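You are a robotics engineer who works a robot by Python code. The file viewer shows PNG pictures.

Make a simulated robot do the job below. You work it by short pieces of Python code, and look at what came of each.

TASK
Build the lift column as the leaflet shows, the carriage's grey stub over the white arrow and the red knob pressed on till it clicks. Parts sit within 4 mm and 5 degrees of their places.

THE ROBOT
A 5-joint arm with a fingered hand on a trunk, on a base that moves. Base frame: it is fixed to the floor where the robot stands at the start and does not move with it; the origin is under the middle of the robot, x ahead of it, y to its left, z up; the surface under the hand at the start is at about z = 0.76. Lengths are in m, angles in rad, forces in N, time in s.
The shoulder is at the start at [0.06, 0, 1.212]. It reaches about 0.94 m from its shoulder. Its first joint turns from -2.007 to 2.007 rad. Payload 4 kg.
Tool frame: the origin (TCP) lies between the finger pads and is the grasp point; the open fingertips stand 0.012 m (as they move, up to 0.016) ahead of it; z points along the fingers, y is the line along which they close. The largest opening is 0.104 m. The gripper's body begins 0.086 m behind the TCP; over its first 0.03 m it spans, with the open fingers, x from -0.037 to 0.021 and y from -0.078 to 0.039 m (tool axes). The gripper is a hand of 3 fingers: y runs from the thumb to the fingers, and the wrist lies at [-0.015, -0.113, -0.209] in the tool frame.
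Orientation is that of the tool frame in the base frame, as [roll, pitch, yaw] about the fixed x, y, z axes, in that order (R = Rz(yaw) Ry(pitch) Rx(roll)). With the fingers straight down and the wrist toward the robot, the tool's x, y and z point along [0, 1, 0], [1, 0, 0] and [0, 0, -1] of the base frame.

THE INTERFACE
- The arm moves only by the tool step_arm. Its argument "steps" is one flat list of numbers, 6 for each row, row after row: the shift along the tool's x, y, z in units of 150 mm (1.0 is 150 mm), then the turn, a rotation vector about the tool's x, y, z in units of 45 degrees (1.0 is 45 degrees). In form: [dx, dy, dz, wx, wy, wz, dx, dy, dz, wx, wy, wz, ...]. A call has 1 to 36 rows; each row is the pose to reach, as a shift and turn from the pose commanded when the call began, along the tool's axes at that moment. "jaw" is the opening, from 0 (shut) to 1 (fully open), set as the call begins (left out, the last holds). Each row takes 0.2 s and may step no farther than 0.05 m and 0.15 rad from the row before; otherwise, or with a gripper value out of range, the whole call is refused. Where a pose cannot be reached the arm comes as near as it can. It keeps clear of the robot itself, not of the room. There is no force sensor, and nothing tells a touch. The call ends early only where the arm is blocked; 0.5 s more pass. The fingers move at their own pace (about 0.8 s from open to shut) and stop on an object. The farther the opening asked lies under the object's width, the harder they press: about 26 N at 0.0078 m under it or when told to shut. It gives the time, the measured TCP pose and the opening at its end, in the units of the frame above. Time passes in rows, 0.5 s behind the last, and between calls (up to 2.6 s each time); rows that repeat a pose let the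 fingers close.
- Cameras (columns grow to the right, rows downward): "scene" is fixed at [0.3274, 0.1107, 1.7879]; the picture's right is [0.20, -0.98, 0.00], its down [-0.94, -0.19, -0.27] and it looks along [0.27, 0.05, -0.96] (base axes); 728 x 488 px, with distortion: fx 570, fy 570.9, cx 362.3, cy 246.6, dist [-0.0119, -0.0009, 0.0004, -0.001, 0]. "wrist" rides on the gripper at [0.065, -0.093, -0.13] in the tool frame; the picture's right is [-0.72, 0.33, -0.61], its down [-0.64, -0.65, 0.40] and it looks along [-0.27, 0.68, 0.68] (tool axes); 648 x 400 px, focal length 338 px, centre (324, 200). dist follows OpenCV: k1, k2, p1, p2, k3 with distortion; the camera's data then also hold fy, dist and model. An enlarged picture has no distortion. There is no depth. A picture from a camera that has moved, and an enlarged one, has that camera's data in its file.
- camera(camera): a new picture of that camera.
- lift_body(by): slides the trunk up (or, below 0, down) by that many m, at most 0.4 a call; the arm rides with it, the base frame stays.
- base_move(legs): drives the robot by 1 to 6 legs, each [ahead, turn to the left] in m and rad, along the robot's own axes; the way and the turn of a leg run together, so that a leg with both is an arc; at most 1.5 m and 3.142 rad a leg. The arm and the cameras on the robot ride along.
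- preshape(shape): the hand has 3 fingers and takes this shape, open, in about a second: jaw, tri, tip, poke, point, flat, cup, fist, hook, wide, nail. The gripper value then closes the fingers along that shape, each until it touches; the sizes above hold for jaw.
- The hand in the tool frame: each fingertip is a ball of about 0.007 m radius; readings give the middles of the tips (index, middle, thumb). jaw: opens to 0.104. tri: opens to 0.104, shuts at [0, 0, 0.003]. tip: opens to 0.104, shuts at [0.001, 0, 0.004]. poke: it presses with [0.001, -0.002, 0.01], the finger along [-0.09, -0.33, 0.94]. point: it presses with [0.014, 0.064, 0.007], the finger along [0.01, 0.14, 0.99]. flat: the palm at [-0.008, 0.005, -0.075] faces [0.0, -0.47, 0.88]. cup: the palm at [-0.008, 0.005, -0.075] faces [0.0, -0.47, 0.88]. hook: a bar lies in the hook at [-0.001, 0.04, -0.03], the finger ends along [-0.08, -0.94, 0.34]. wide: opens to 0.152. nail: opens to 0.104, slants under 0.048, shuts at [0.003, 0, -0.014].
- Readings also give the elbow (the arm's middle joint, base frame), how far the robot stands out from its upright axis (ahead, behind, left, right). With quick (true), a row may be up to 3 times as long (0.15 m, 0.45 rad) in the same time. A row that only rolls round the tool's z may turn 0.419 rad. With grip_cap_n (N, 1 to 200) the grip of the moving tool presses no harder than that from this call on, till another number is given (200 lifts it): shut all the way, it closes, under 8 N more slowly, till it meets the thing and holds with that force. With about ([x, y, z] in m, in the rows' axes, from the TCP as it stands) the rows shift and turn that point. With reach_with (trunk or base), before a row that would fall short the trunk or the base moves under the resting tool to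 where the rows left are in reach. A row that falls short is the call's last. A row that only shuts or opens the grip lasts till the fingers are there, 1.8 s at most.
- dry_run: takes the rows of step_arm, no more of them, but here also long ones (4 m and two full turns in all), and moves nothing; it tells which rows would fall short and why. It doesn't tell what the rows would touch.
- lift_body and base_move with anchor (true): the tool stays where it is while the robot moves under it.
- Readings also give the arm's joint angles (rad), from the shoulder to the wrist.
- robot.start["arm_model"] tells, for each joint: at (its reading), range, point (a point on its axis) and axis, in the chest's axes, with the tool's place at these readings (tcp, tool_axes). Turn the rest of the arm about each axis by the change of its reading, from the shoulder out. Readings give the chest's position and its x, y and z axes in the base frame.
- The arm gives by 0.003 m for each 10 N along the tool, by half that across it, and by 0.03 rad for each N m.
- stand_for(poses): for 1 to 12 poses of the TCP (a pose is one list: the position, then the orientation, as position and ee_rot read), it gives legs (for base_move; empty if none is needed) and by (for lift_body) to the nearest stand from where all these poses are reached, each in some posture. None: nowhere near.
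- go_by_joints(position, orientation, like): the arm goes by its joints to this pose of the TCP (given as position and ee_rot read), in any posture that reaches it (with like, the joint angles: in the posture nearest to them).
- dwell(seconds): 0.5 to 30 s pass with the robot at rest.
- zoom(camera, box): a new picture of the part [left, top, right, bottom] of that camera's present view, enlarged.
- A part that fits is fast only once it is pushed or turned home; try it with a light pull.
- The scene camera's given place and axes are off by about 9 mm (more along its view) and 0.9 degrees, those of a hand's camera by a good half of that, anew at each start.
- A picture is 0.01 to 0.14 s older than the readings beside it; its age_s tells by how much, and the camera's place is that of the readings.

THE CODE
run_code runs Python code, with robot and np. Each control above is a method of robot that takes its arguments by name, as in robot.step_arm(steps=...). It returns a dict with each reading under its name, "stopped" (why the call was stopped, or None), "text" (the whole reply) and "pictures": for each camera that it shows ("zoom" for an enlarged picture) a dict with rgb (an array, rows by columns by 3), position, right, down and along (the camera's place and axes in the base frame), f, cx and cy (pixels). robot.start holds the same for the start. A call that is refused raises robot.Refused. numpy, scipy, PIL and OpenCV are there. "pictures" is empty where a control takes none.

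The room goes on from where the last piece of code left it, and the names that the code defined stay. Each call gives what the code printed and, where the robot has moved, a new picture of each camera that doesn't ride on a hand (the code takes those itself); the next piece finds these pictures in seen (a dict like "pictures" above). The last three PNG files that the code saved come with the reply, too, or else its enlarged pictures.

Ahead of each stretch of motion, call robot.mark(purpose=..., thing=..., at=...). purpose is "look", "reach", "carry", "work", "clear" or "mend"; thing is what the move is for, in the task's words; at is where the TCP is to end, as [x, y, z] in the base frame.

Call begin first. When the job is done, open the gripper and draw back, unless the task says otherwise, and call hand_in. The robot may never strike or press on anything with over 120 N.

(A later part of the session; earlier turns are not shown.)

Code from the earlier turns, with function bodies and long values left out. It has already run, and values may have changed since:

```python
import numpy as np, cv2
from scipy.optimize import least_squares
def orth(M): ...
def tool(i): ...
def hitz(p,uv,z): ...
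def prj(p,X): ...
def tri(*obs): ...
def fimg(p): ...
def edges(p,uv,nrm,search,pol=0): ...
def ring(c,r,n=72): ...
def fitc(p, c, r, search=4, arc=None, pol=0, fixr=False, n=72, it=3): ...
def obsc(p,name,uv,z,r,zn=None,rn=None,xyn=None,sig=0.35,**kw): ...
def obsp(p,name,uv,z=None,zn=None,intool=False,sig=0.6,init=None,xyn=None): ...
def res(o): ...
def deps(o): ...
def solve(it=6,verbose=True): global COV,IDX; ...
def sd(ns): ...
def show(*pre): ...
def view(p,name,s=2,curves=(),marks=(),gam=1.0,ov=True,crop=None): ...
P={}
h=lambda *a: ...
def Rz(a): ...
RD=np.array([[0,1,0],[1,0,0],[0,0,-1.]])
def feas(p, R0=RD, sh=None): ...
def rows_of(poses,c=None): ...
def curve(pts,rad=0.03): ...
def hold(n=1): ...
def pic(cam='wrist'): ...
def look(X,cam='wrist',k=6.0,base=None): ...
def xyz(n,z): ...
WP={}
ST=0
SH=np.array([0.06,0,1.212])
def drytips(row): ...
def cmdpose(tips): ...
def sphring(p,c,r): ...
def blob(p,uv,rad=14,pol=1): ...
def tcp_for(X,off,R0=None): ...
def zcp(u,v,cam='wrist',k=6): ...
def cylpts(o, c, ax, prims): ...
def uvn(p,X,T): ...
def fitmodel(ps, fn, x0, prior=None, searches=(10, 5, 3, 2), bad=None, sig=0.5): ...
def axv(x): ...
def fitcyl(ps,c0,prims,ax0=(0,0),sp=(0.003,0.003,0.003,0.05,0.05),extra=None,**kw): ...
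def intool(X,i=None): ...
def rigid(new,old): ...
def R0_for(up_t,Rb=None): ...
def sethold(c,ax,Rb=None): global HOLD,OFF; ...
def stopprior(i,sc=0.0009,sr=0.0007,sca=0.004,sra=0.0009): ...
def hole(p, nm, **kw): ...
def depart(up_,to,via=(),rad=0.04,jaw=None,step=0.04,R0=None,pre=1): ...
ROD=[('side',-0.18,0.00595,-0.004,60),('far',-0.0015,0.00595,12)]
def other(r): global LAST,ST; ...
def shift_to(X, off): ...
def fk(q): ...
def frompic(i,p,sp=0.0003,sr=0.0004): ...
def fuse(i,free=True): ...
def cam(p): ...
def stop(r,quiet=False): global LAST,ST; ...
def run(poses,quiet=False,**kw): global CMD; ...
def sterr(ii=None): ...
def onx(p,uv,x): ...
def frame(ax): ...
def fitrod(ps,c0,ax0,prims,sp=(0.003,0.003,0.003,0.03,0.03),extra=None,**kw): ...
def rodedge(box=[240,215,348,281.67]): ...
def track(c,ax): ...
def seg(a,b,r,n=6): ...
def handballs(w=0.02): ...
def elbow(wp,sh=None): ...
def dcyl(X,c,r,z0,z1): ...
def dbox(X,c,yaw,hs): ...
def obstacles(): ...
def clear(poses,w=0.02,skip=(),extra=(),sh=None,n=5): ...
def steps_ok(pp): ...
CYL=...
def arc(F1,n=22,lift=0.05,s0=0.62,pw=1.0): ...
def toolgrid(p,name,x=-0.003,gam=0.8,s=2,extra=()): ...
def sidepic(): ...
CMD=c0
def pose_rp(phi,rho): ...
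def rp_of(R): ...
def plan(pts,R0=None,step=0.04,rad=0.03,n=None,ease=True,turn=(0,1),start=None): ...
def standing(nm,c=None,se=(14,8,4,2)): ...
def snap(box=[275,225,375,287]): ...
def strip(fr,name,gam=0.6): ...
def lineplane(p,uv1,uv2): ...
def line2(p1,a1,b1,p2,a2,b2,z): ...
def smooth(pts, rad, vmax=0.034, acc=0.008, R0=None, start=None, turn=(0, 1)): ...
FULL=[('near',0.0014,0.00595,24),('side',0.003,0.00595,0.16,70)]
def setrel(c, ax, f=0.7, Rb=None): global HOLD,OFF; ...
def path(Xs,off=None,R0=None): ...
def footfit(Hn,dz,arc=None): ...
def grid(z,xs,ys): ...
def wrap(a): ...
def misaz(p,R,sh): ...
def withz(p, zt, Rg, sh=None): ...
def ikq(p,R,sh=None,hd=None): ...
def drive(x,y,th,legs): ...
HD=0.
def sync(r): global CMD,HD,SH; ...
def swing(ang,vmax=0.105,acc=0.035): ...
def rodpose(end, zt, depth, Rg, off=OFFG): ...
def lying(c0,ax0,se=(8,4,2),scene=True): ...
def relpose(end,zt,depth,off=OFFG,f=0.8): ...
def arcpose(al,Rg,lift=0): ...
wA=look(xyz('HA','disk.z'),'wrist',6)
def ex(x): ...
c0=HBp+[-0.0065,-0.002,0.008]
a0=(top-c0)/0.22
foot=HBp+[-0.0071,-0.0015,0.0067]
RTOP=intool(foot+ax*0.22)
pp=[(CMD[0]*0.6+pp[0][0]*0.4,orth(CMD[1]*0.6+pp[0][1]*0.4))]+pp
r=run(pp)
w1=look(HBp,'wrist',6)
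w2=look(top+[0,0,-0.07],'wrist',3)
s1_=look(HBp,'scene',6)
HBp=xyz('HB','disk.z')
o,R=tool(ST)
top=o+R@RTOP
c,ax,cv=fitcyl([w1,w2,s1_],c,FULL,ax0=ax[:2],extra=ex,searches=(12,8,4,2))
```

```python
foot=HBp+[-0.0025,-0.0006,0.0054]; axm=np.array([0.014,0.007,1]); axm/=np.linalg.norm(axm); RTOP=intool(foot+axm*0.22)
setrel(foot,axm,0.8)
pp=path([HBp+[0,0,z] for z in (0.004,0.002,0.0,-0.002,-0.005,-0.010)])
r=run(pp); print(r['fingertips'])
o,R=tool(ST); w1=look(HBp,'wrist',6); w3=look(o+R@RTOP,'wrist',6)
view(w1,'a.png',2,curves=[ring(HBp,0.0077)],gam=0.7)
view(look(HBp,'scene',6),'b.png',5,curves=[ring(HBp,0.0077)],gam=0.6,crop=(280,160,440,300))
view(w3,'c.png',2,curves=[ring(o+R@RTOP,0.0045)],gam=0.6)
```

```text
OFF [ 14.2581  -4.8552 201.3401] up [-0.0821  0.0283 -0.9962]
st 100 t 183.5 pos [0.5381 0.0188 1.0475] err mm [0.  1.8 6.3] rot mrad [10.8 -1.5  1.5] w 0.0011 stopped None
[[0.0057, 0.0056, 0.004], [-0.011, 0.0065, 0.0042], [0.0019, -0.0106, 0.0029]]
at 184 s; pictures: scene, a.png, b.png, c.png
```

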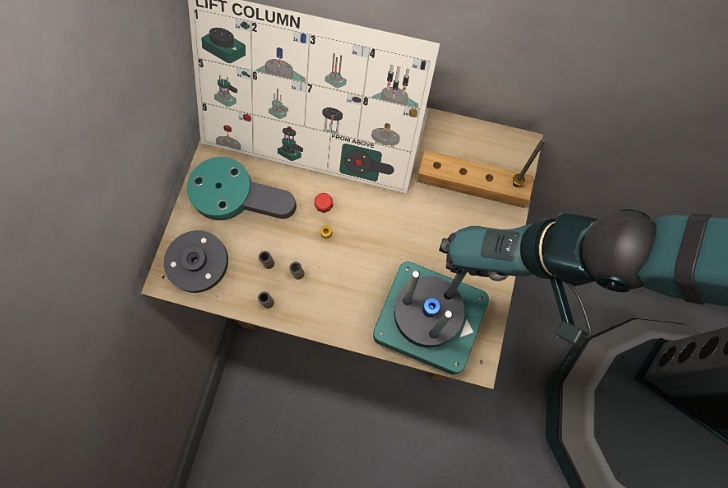

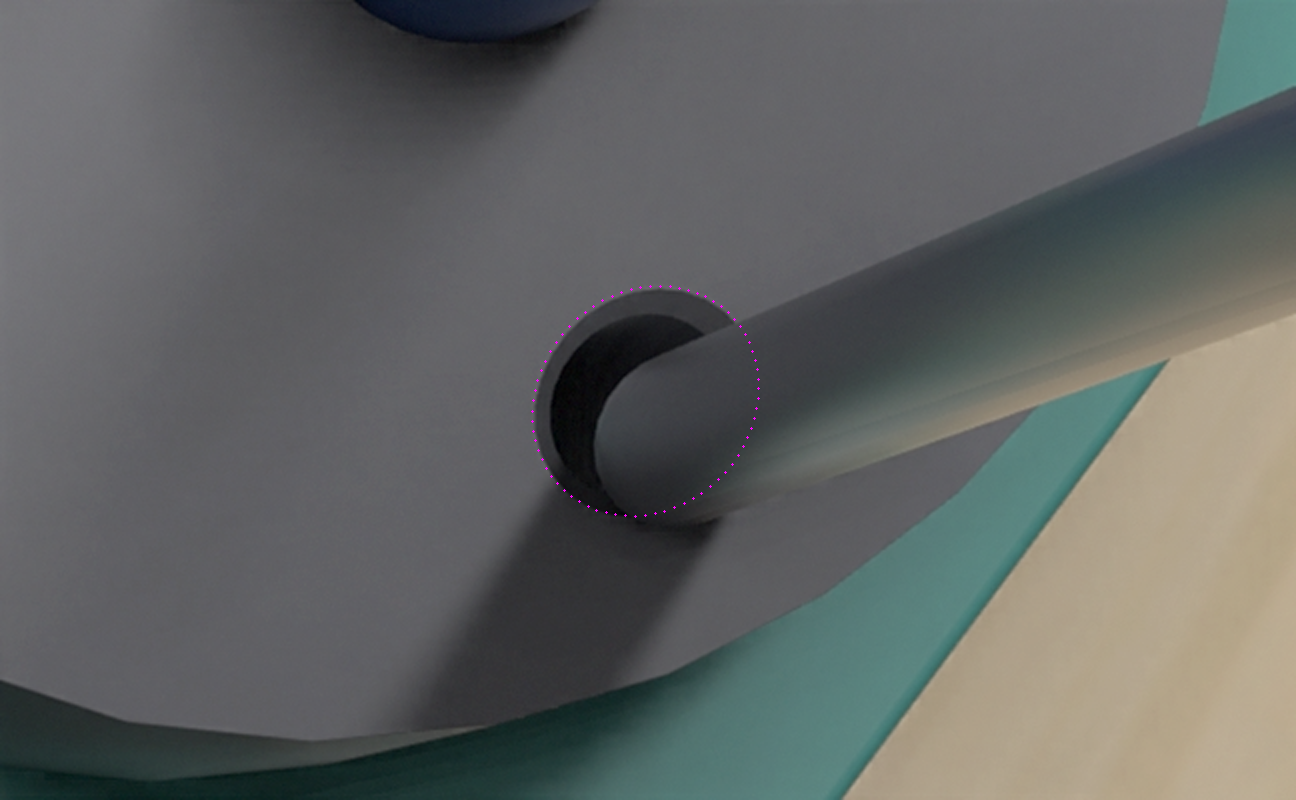

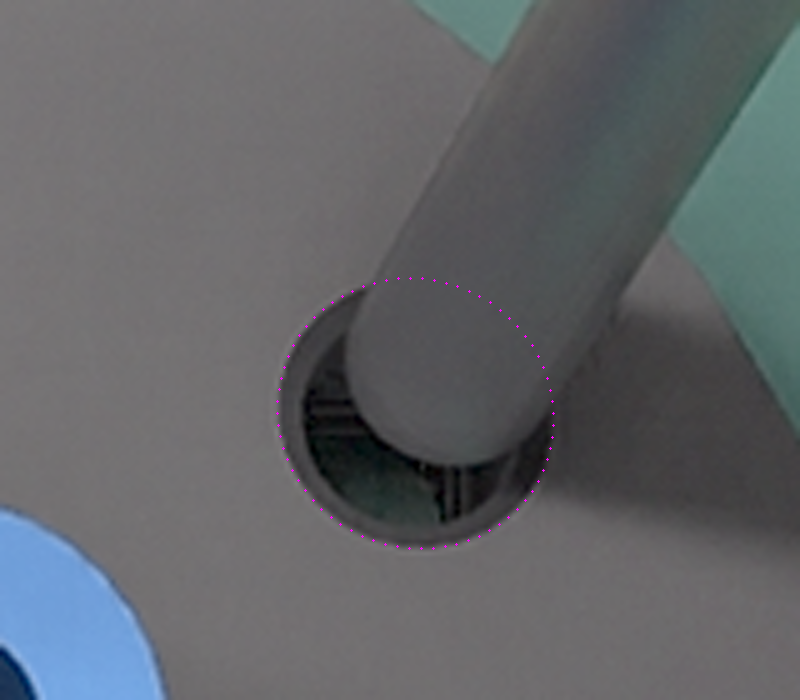

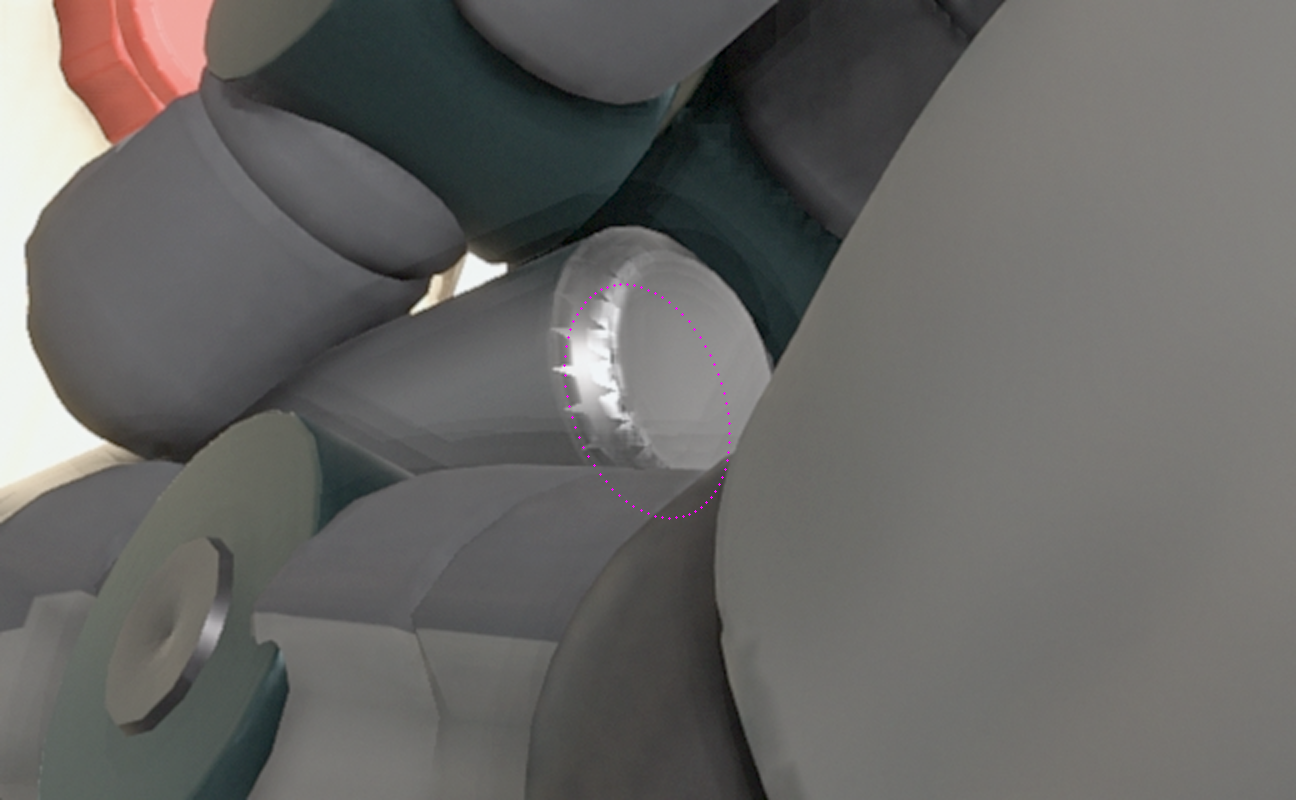

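```python
o,R=tool(ST); foot=HBp+[0.0029,-0.0014,0]; RTOP=RTOP+[0.0003,0.001,-0.003]; top=o+R@RTOP; print(top, np.linalg.norm(top-foot))
axm=(top-foot)/np.linalg.norm(top-foot)
# half way between "stays as it sits in the fingers now" and "springs back"
OFFa=R.T@(foot-o); OFFb=CMD[1].T@(foot-np.r_[CMD[0][:2],o[2]]); OFF=(OFFa+OFFb)/2; u=(RTOP-OFF)/np.linalg.norm(RTOP-OFF); HOLD=R0_for(u); print(OFFa,OFFb,u)
pp=path([HBp+[0,0,z] for z in (0.0005,0.002,0.002,0.002)])
pp=[(CMD[0]*0.4+pp[0][0]*0.6,orth(CMD[1]*0.6+pp[0][1]*0.4))]+pp
robot.mark(purpose='mend',thing='rod 1: lift its foot off the rim and centre it over the hole',at=[float(x) for x in pp[-1][0]])
r=run(pp); print(r['fingertips'])
def both(Hp):
    w=look(Hp,'wrist',6); s=look(Hp,'scene',6); return w,s
w1,s1_=both(HBp); print({k:v for k,v in w1.items() if k in('age_s','clock')},{k:v for k,v in s1_.items() if k in('age_s','clock')})
view(w1,'a.png',2,curves=[ring(HBp,0.0077)],gam=0.7)
view(s1_,'b.png',5,curves=[ring(HBp,0.0077)],gam=0.6,crop=(280,160,440,300))
```

```text
[0.54   0.0192 1.0689] 0.21958594651763697
[ 0.0107 -0.0097  0.1977] [ 0.0109 -0.0058  0.1978] [-0.0656  0.0421 -0.997 ]
st 101 t 184.6 pos [0.5383 0.0176 1.0492] err mm [ 0.   0.3 -0.4] rot mrad [2.1 0.1 1. ] w 0.002 stopped None
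[[0.0057, 0.0056, 0.004], [-0.011, 0.0065, 0.0042], [0.0012, -0.0091, 0.0029]]
{'age_s': 0.031} {'age_s': 0.051}
at 185 s; pictures: scene, a.png, b.png
```

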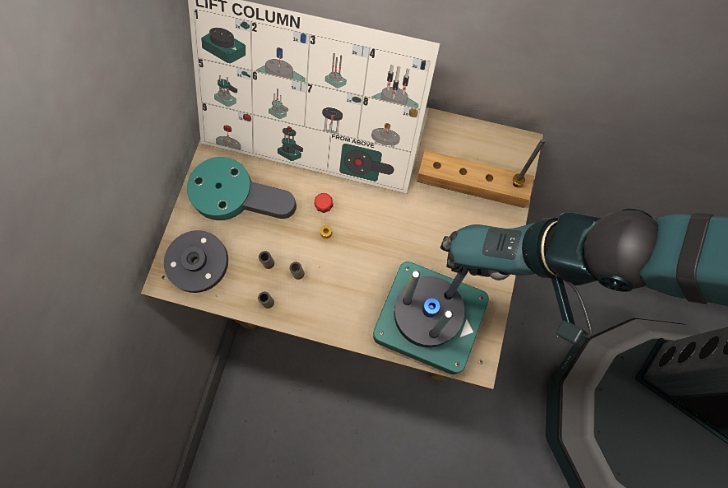

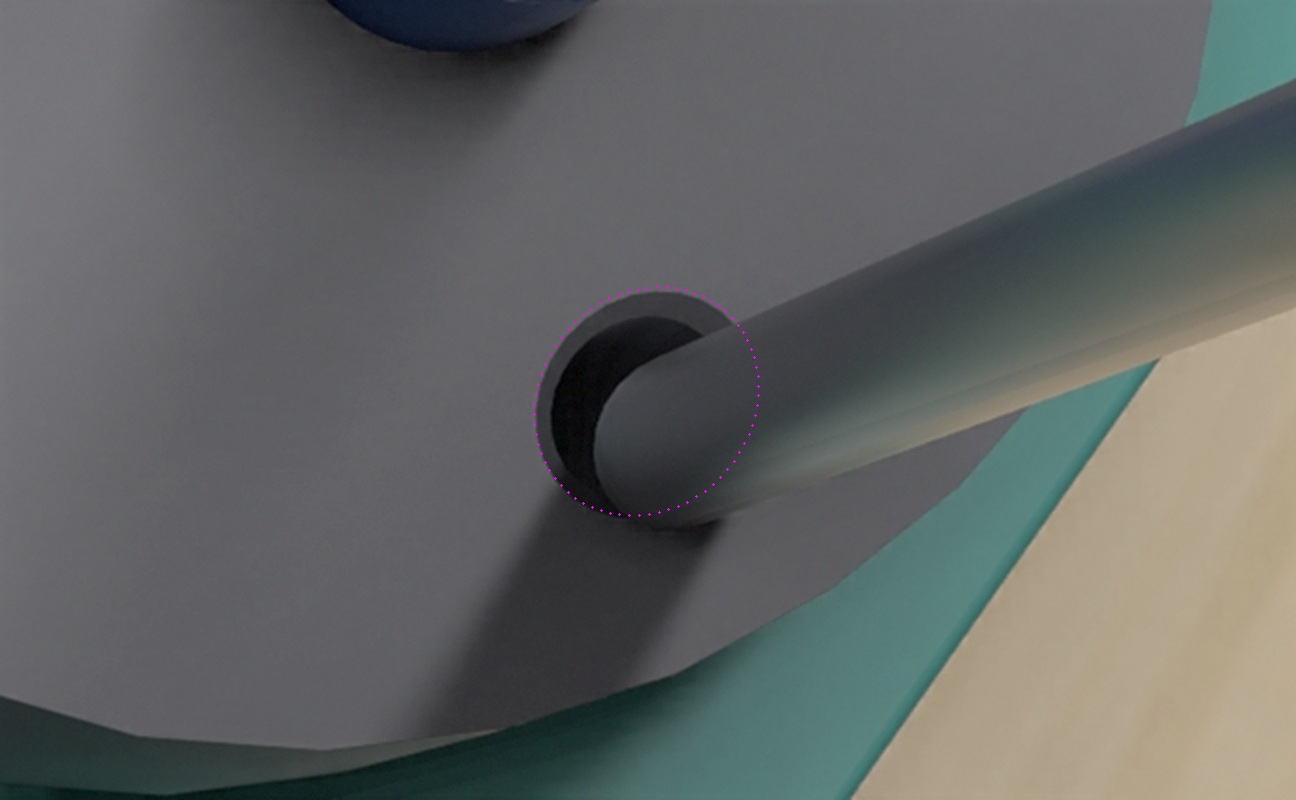

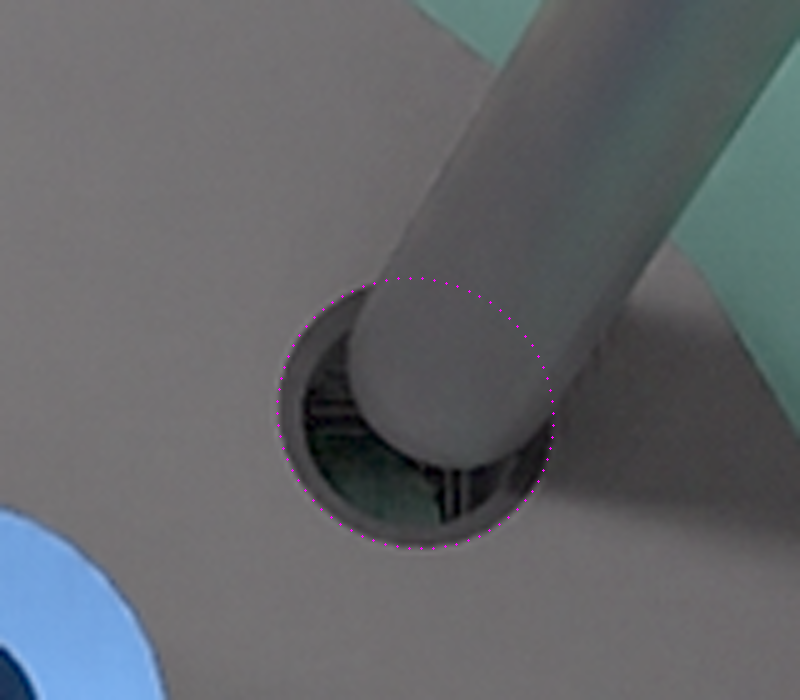

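```python
RTOP=np.array([-0.0026,0.0006,-0.0178]); u=np.array([-0.068,0.030,-1]); u/=np.linalg.norm(u); OFF=RTOP-u*0.22; HOLD=R0_for(u)
pp=path([HBp+[0.0025,-0.0012,-0.001],HBp+[0.002,-0.001,0.0],HBp+[0.0012,-0.0006,0.001],HBp+[0.0004,-0.0002,0.0012],HBp+[0,0,0.0012],HBp+[0,0,0.0012]])
print([np.round((p-CMD[0])*1e3,1) for p,R in pp])
r=run(pp); print(r['fingertips'])
w1,s1_=both(HBp)
view(w1,'a.png',2,curves=[ring(HBp,0.0077)],gam=0.7)
view(s1_,'b.png',5,curves=[ring(HBp,0.0077)],gam=0.6,crop=(280,160,440,300))
o,R=tool(ST); w3=look(o+R@RTOP,'wrist',6); view(w3,'c.png',2,curves=[ring(o+R@RTOP,0.0045)],gam=0.6)
```

```text
[array([ 3.4, -0.8,  0.8]), array([ 2.9, -0.6,  1.8]), array([ 2.1, -0.2,  2.8]), array([1.3, 0.2, 3. ]), array([0.9, 0.4, 3. ]), array([0.9, 0.4, 3. ])]
st 102 t 185.9 pos [0.5383 0.018  1.0526] err mm [-0.8  0.3 -0.1] rot mrad [1.4 0.7 1.4] w 0.002 stopped None
[[0.0054, 0.0056, 0.0042], [-0.0109, 0.0084, 0.0042], [0.0012, -0.0091, 0.0029]]
at 186 s; pictures: scene, a.png, b.png, c.png
```

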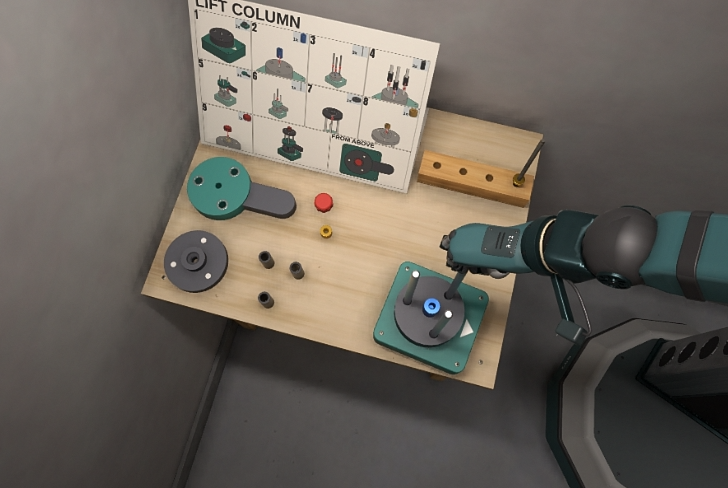

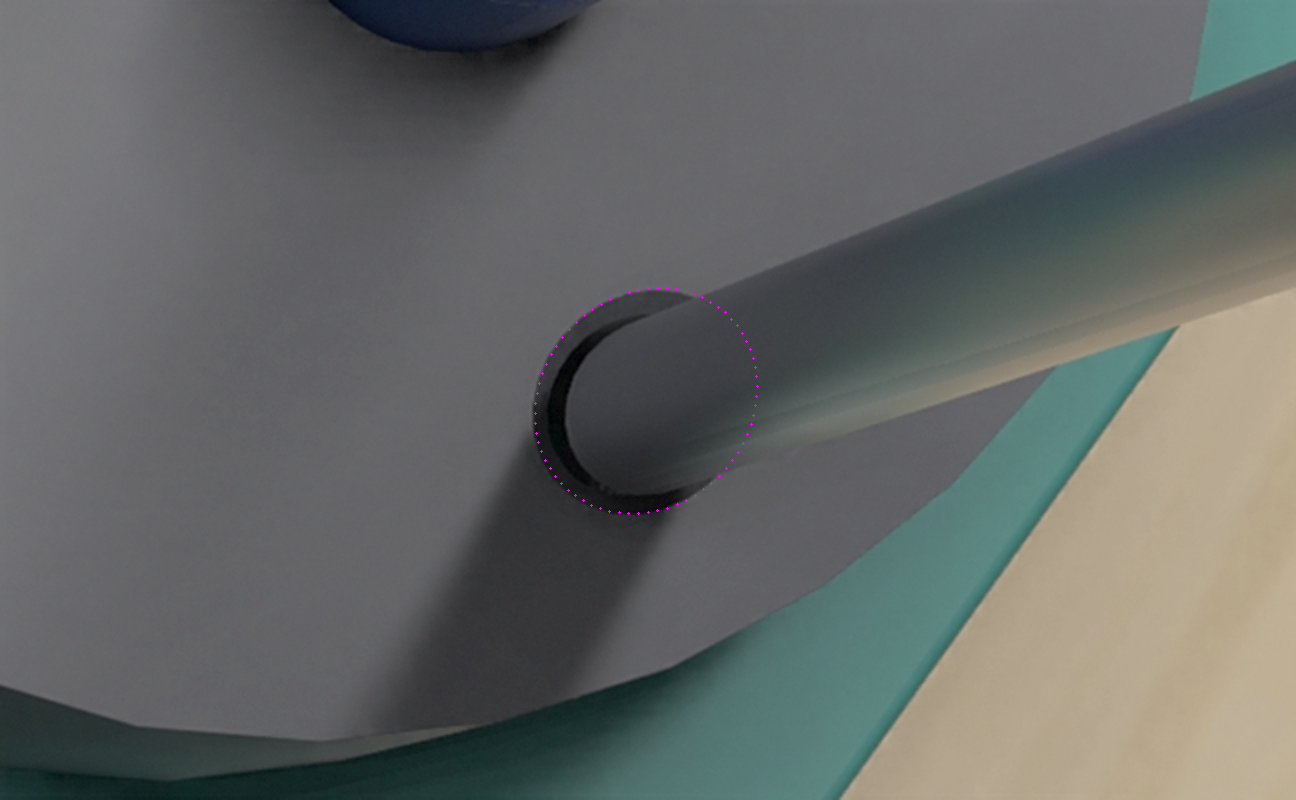

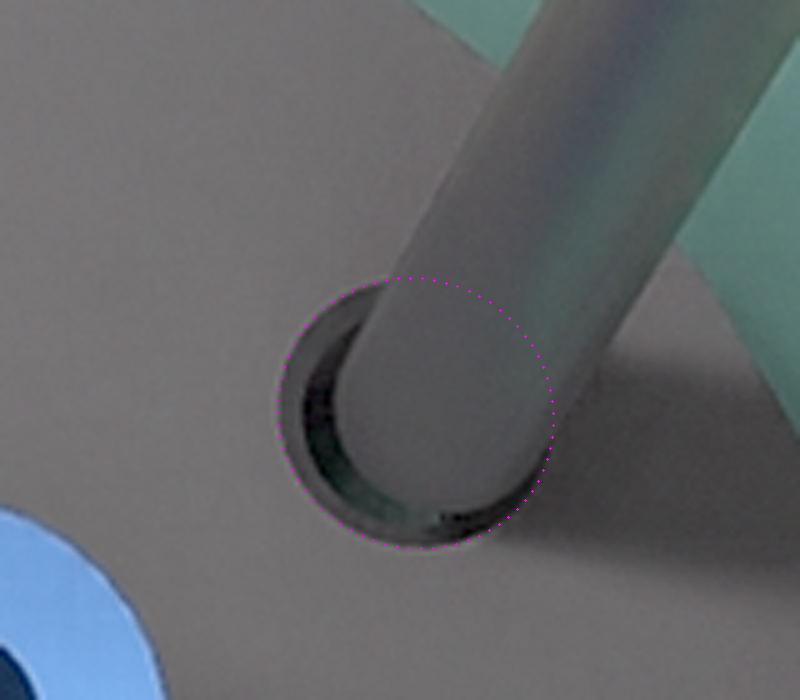

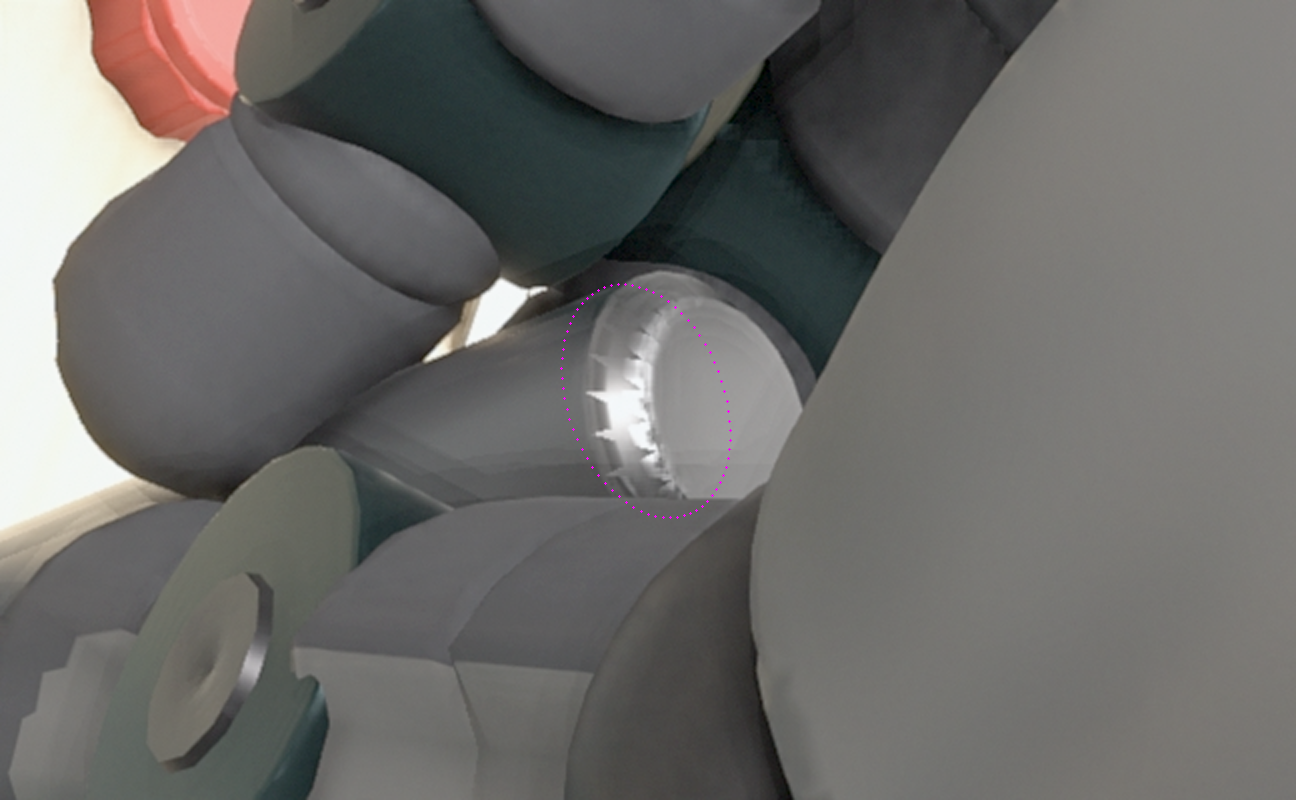

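```python
p0=CMD[0].copy(); R=CMD[1]
pp=[(p0+[0,0.0004,-z],feas(p0,R)) for z in (0.002,0.0045,0.007,0.010)]
robot.mark(purpose='carry',thing='rod 1 into its hole in the base',at=[float(x) for x in p0+[0,0,-0.039]])
r=run(pp); print(r['fingertips'])
w1,s1_=both(HBp)
view(w1,'a.png',2,curves=[ring(HBp,0.0077)],gam=0.7)
view(s1_,'b.png',5,curves=[ring(HBp,0.0077)],gam=0.6,crop=(280,160,440,300))
```

```text
st 103 t 187.2 pos [0.5388 0.0194 1.0418] err mm [-0.3  1.2 -0.8] rot mrad [2.  0.4 1.3] w 0.002 stopped None
[[0.0054, 0.0056, 0.0042], [-0.0109, 0.0084, 0.0042], [0.0012, -0.0091, 0.0029]]
at 187 s; pictures: scene, a.png, b.png
```

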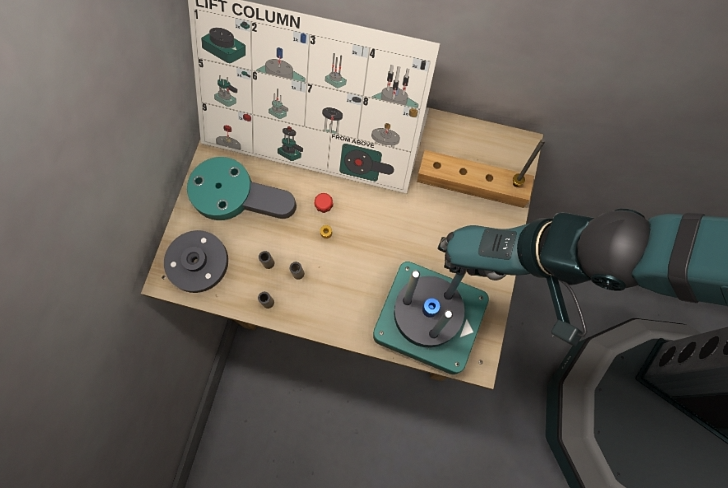

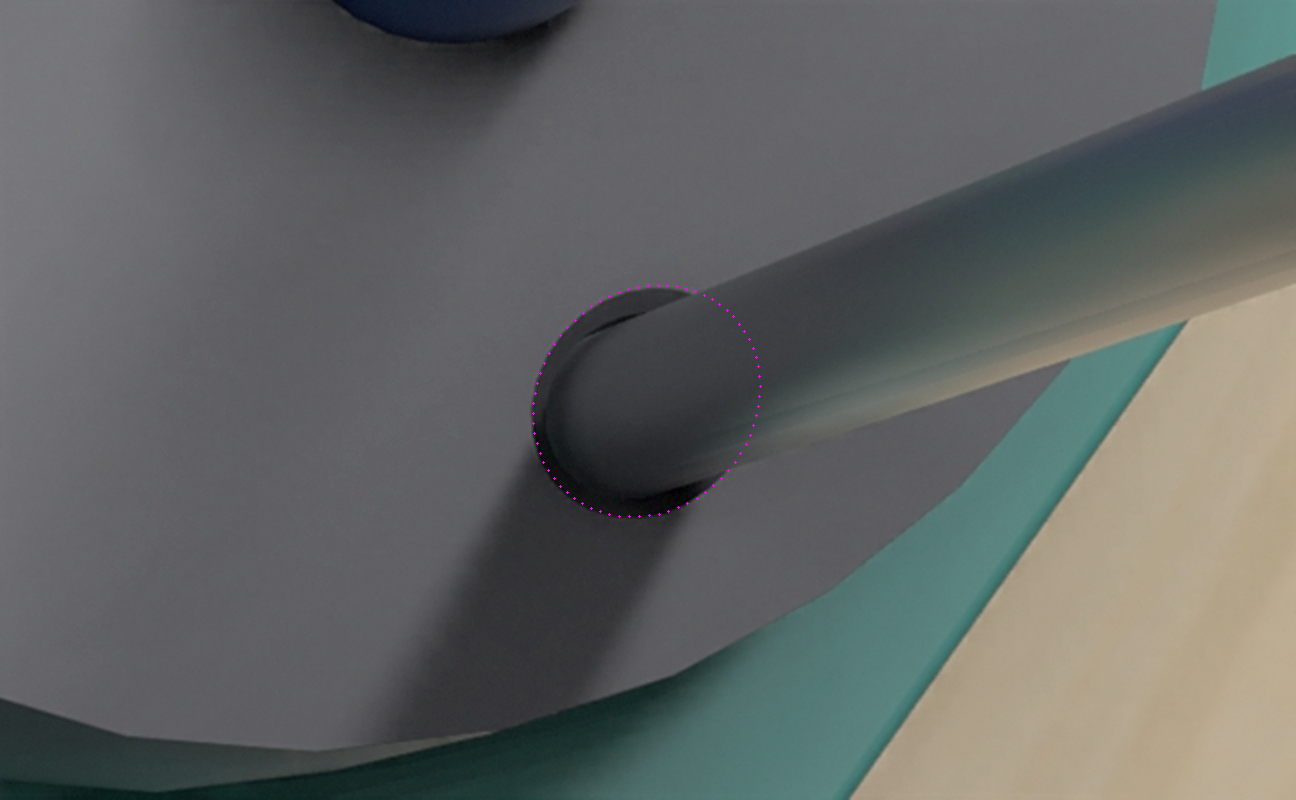

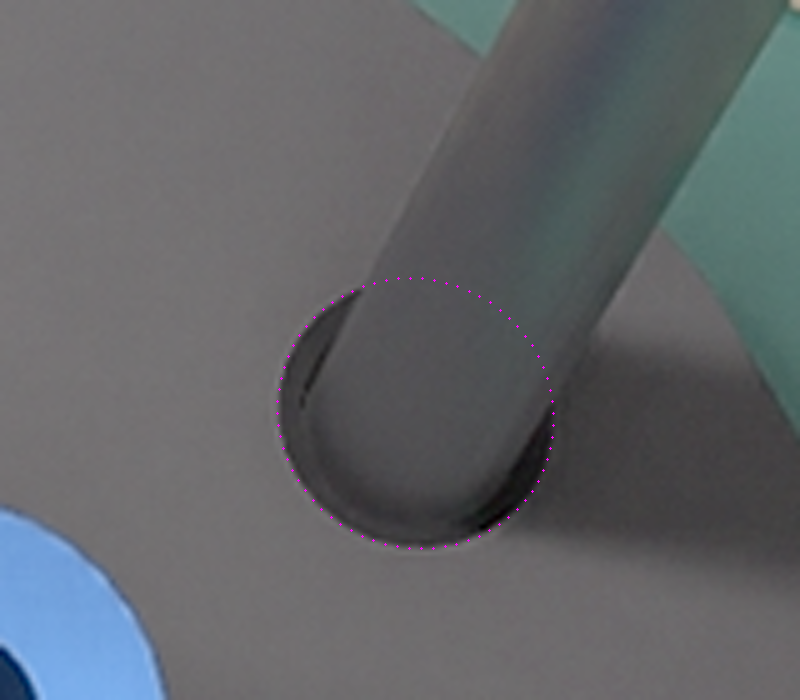

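```python
o,R=tool(ST); RTOP=np.array([-0.0038,0.0003,-0.0202]); top=o+R@RTOP; print(top,HBp)
d=np.r_[(HBp-top)[:2]*0.8,0]; p0=CMD[0].copy(); R=CMD[1]; dz=top[2]-1.0337+0.003
pp=[(p0+d*min(1,f*2)+[0,0,-dz*f],R) for f in (0.15,0.38,0.62,0.8,0.92,1.0)]; pp=[(p,feas(p,R)) for p,R in pp]
robot.mark(purpose='work',thing='rod 1: push it home in its hole',at=[float(x) for x in pp[-1][0]])
r=run(pp); print(r['fingertips'])
o,R=tool(ST); print(o+R@RTOP); w3=look(o+R@RTOP,'wrist',6); view(w3,'c.png',2,curves=[ring(xyz('HB',1.0337),0.0045)],gam=0.6)
```

```text
[0.5412 0.0187 1.0622] [0.5405 0.0176 0.8494]
st 104 t 188.7 pos [0.5392 0.0182 1.0135] err mm [0.6 0.9 2.4] rot mrad [ 4.1 -0.3  0.9] w 0.0012 stopped None
[[0.0049, 0.0058, 0.0034], [-0.0123, 0.0073, 0.0041], [0.0006, -0.0092, 0.0029]]
[0.5415 0.0175 1.0339]
at 189 s; pictures: scene, c.png
```

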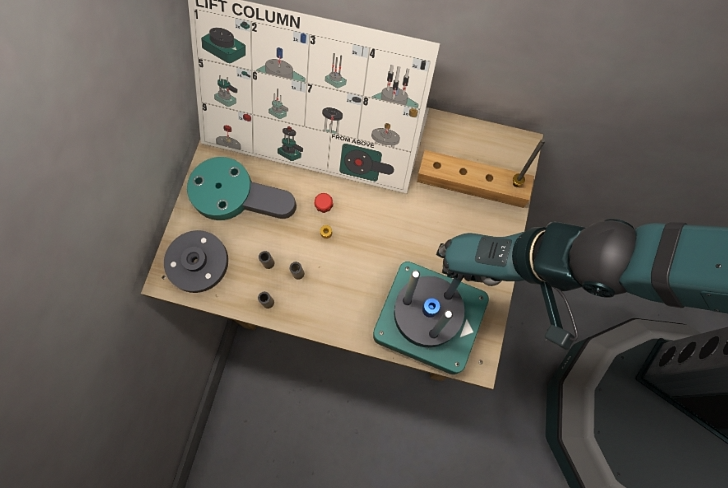

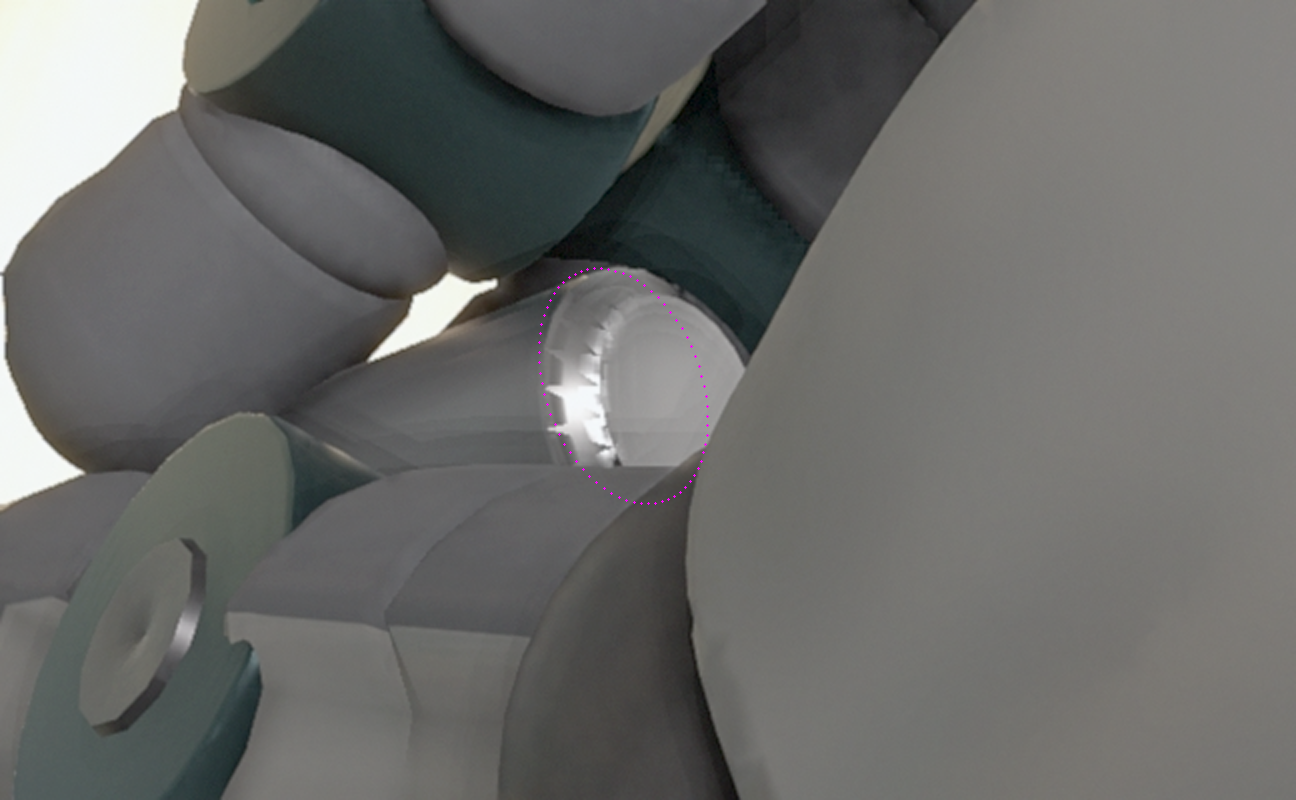

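```python
CYL['rodB']=(xyz('HB',0),0.006,0.8,1.034)
p0=CMD[0].copy(); az=np.radians(78); pe=np.r_[SH[:2]+0.47*np.array([np.cos(az),np.sin(az)]),1.115]
pp=hold(2)+[(p0+[0,0,0.004],CMD[1])]+smooth([p0+[0,0,0.075],pe],0.035,vmax=0.04,acc=0.014,R0=RD,start=(p0+[0,0,0.004],CMD[1]),turn=(0.2,1))
print(len(pp),steps_ok(pp)); clear(pp[5:],0.036)
robot.mark(purpose='clear',thing='rod 1, seated in the base',at=[float(x) for x in pe])
r=run(pp,jaw=0.36)
sT=look(xyz('D',0.95),'scene',5); cvs=[]
for n in 'ABC':
    t=xyz('H'+n,1.0337); w3=look(t+[0,0,-0.03],'wrist',4); w1=look(xyz('H'+n,0.89),'wrist',5)
    c,ax,cv=fitcyl([w3,w1,sT],t,ROD,sp=(0.002,0.002,0.003,0.01,0.01),searches=(8,4,2)); print(n,c,ax,(c-t)*1e3); cvs.append(cv[2])
view(sT,'b.png',2,curves=cvs,gam=0.7); view(WP,'a.png',2,gam=0.7)
x0,y0,th0=r['robot x, y, heading']
def f(v):
    W=drive(x0,y0,th0,[[v[0],v[1]],[v[2],v[3]]]); e=W[-1]
    return [100*(e[0]-0.066),100*(e[1]-0.171),100*(e[2]-np.radians(83)),20*min(0,np.hypot(W[:,0]-0.41,W[:,1]+0.093).min()-0.375),0.1*v[3]]
s=least_squares(f,[0.75,-1.1,0.28,-0.1]); LEGS=[[float(s.x[0]),float(s.x[1])],[float(s.x[2]),float(s.x[3])]]; W=drive(x0,y0,th0,LEGS); print(LEGS,W[39],W[-1],np.hypot(W[:,0]-0.41,W[:,1]+0.093).min())
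j=HD-az; T_=W[:,:2]+0.06*np.c_[np.cos(W[:,2]),np.sin(W[:,2])]+0.47*np.c_[np.cos(W[:,2]-j),np.sin(W[:,2]-j)]; print(T_[::10],T_[-1])
```

```text
13 (np.float64(0.035873966549399054), np.float64(0.02068299604124399))
clear [(('fing', 'rodB'), 34, 0), (('thumb', 'rodB'), 40, 0), (('fing', 'rodA'), 52, 0), (('fing', 'rodC'), 60, 0), (('thumb', 'rodC'), 73, 0)]
st 105 t 192.5 pos [ 0.4917 -0.1796  1.1148] err mm [-1.5  0.1 -0.2] rot mrad [1.  0.3 4.7] w 0.0385 stopped None
fit: n 336 inl 330 rms px 0.31 sd [0.0298 0.0273 0.0952 0.2867 0.2864]
A [0.5196 0.0835 1.0346] [-0.0001 -0.0004  1.    ] [ 0.1048 -0.1932  0.8902]
fit: n 354 inl 342 rms px 0.23 sd [0.0242 0.0244 0.0735 0.2379 0.2534]
B [0.5408 0.0173 1.0343] [-0.0005 -0.0003  1.    ] [ 0.2834 -0.265   0.5664]
fit: n 314 inl 296 rms px 0.22 sd [0.0226 0.0309 0.0829 0.2167 0.3036]
C [0.4731 0.0323 1.0343] [ 0.0003 -0.0003  1.    ] [ 0.2975 -0.199   0.6238]
[[1.9831747991768296, -2.530187302538606], [-0.9604957813402385, 1.3058275510745339]] [0.6914 0.8095 0.1428] [0.066  0.171  1.4486] 0.3715525721839849
[[ 0.4808 -0.1592]
 [ 0.4292  0.0685]
 [ 0.5222  0.2827]
 [ 0.7238  0.4005]
 [ 0.9241  0.3896]
 [ 0.8185  0.4144]
 [ 0.7105  0.404 ]
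 [ 0.6116  0.3595]] [0.539  0.2942]
at 193 s; pictures: scene, b.png, a.png
```

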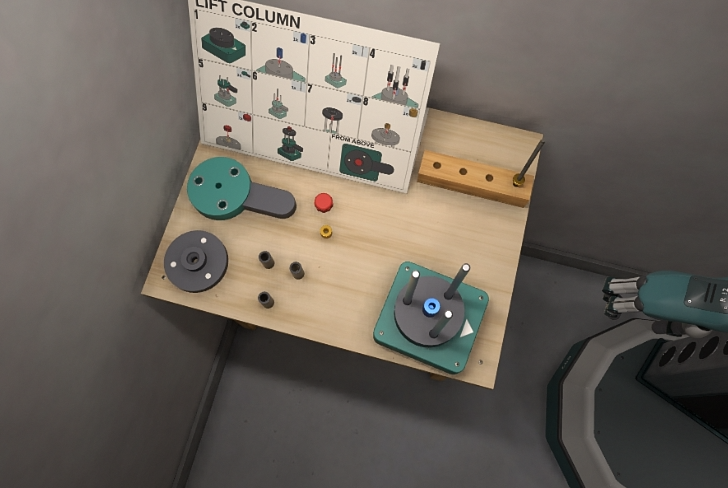

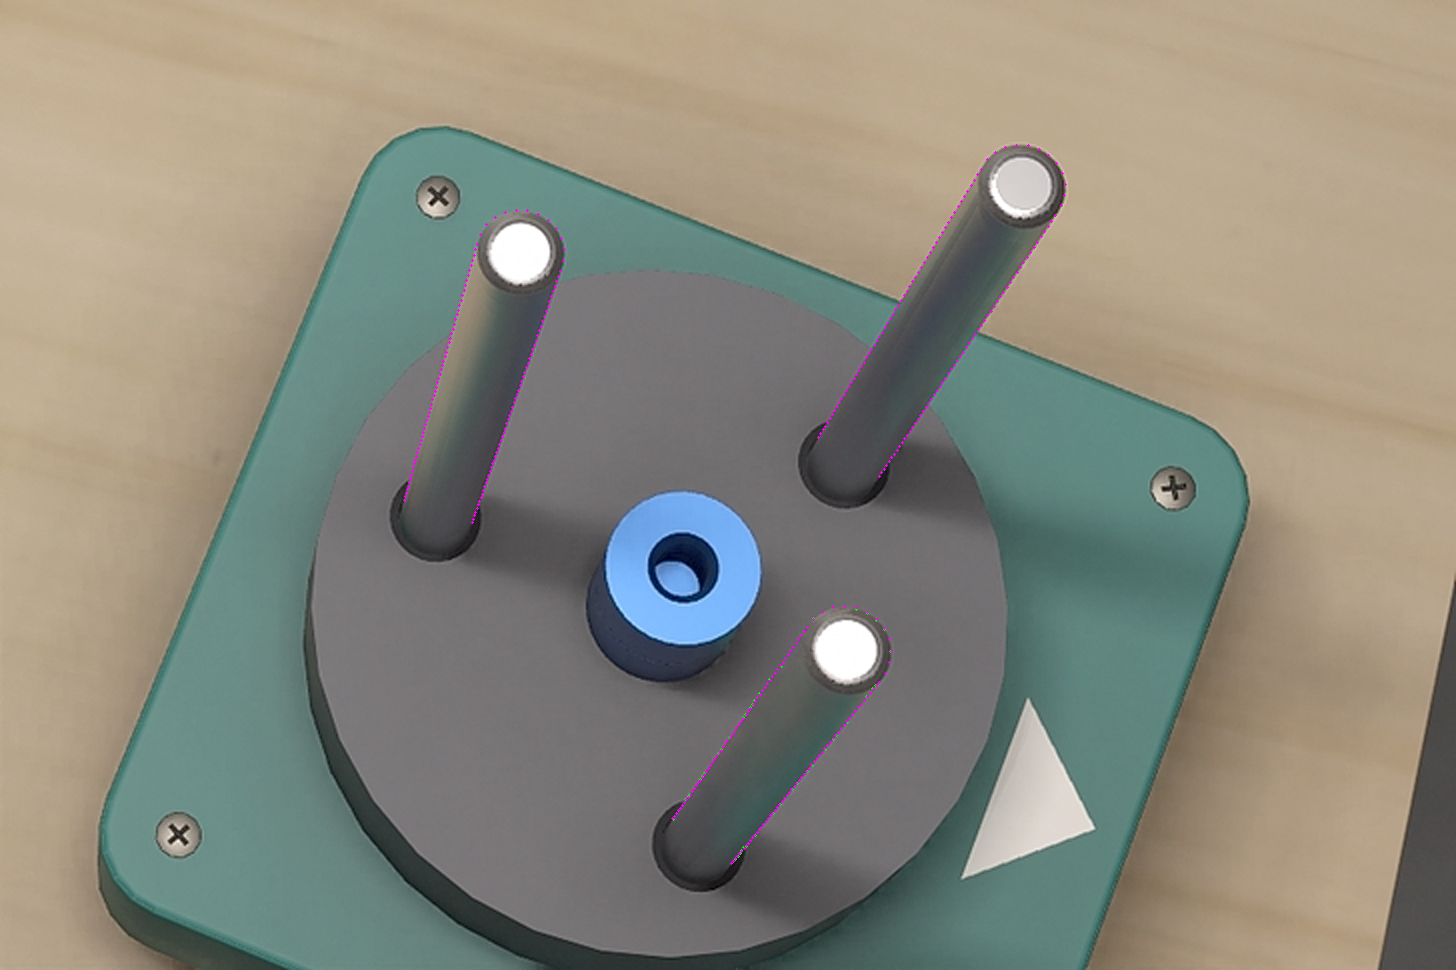

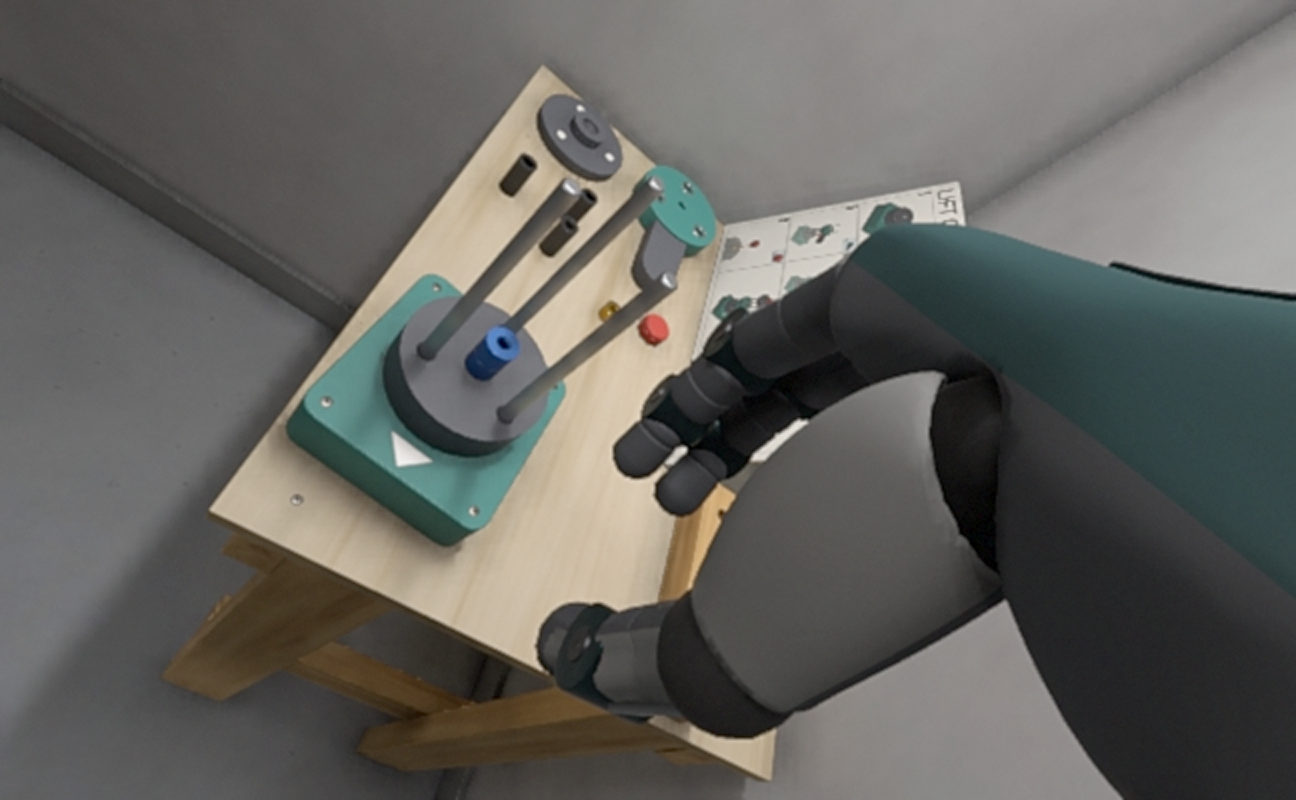

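```python
legp=[hitz(WP,np.array(uv)/2.,0.0) for uv in ((165,678),(220,700))]; print(legp)
t1=np.radians(83)-th0
def f(v):
    e=drive(x0,y0,th0,[[v[0],t1],[v[1],0]])[-1]; return [e[0]-0.060,e[1]-0.171]
s=least_squares(f,[0.88,0.1]); LEGS=[[float(s.x[0]),float(t1)],[float(s.x[1]),0.]]; W=drive(x0,y0,th0,LEGS)
print(LEGS,W[-1],'corner',np.hypot(W[:,0]-0.41,W[:,1]+0.093).min(),'leg',[np.hypot(W[:,0]-q[0],W[:,1]-q[1]).min() for q in legp])
T_=W[:,:2]+0.06*np.c_[np.cos(W[:,2]),np.sin(W[:,2])]+0.47*np.c_[np.cos(W[:,2]-j),np.sin(W[:,2]-j)]; print(T_[::8],T_[-1])
```

```text
[array([ 0.4753, -0.0809,  0.    ]), array([ 0.5554, -0.0889,  0.    ])]
[[0.9046085605927241, -1.2243767208447065], [0.08829862356300541, 0.0]] [0.06   0.171  1.4486] corner 0.3564691760601572 leg [np.float64(0.4227445907809117), np.float64(0.4972742236367112)]
[[ 0.4885 -0.1703]
 [ 0.4576 -0.0941]
 [ 0.4461 -0.0127]
 [ 0.4547  0.069 ]
 [ 0.4829  0.1463]
 [ 0.5225  0.2087]
 [ 0.5247  0.2262]
 [ 0.5268  0.2437]
 [ 0.529   0.2613]
 [ 0.5311  0.2788]] [0.533  0.2941]
at 193 s; pictures: none, as the robot has not moved
```

```python
robot.mark(purpose='reach',thing='the first black sleeve',at=[0.553,0.286,0.80])
r=robot.base_move(legs=LEGS); sync(r)
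view(WP,'a.png',2,gam=0.7)
show('s1','s2','s3','sl','c','bush','hub','dot')
```

```text
st 106 t 198.5 pos [0.5408 0.2933 1.115 ] err mm [ 0.8 -0.4 -0.4] rot mrad [ 0.1  0.5 -0.3] w 0.0385 stopped None
clock: 198.5
position: [0.5404, 0.2941, 1.1146]
ee_rot: [-3.139, 0.002, 1.664]
width: 0.0385
shape: jaw
fingertips: [[0.0065, 0.0259, 0.004], [-0.0115, 0.0258, 0.0046], [-0.0002, -0.0271, 0.0035]]
joint angles: [1.342, 0.115, 0.0, 2.227, 0.0, 0.155, 0.0]
elbow: [0.1501, 0.2398, 1.5447]
trunk travel left (down, up): [-0.725, 0.265]
robot x, y, heading: [0.0656, 0.1744, 1.433]
stands out: [0.286, 0.286, 0.326, 0.519]
chest position: [0.0666, 0.1752, 1.2122]
chest axes: [[0.1369, 0.9906, 0.0004], [-0.9906, 0.1369, 0.0], [-0.0001, -0.0004, 1.0]]
cut short: leg 1
SH [0.0748 0.2346 1.2122] heading 82.13161659042659 robot [0.0656, 0.1744, 1.433] q [1.342, 0.115, 0.0, 2.227, 0.0, 0.155, 0.0] misaz -0.0016636892451159097
bush.r 11.0(0.0); bush.x 639.3(0.4); bush.y 251.1(0.3); bush.z 777.0(0.7); cA.x 690.8(0.6); cA.y 506.9(0.4); cB.x 720.3(0.6); cB.y 444.2(0.4); cC.x 651.2(0.6); cC.y 450.0(0.4); cpl.x 510.8(0.7); cpl.y 44.3(0.4); cpl.z 885.3(3.1); cr.r 10.5(0.0); cr.z 792.2(0.7); dot.r 5.0(0.0); dot.z 777.9(0.8); dotA.x 526.6(0.6); dotA.y 515.0(0.4); dotB.x 580.9(0.6); dotB.y 471.9(0.4); dotC.x 516.5(0.6); dotC.y 446.4(0.4); hub.r 21.9(0.0); hub.x 541.3(0.6); hub.y 477.7(0.4); hub.z 791.4(0.8); s1.x 562.9(0.5); s1.y 345.8(0.3); s2.x 552.9(0.4); s2.y 286.9(0.3); s3.x 490.3(0.5); s3.y 330.1(0.3); sl.r 10.9(0.0); sl.z 806.0(0.7)
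at 198 s; pictures: scene, a.png
```

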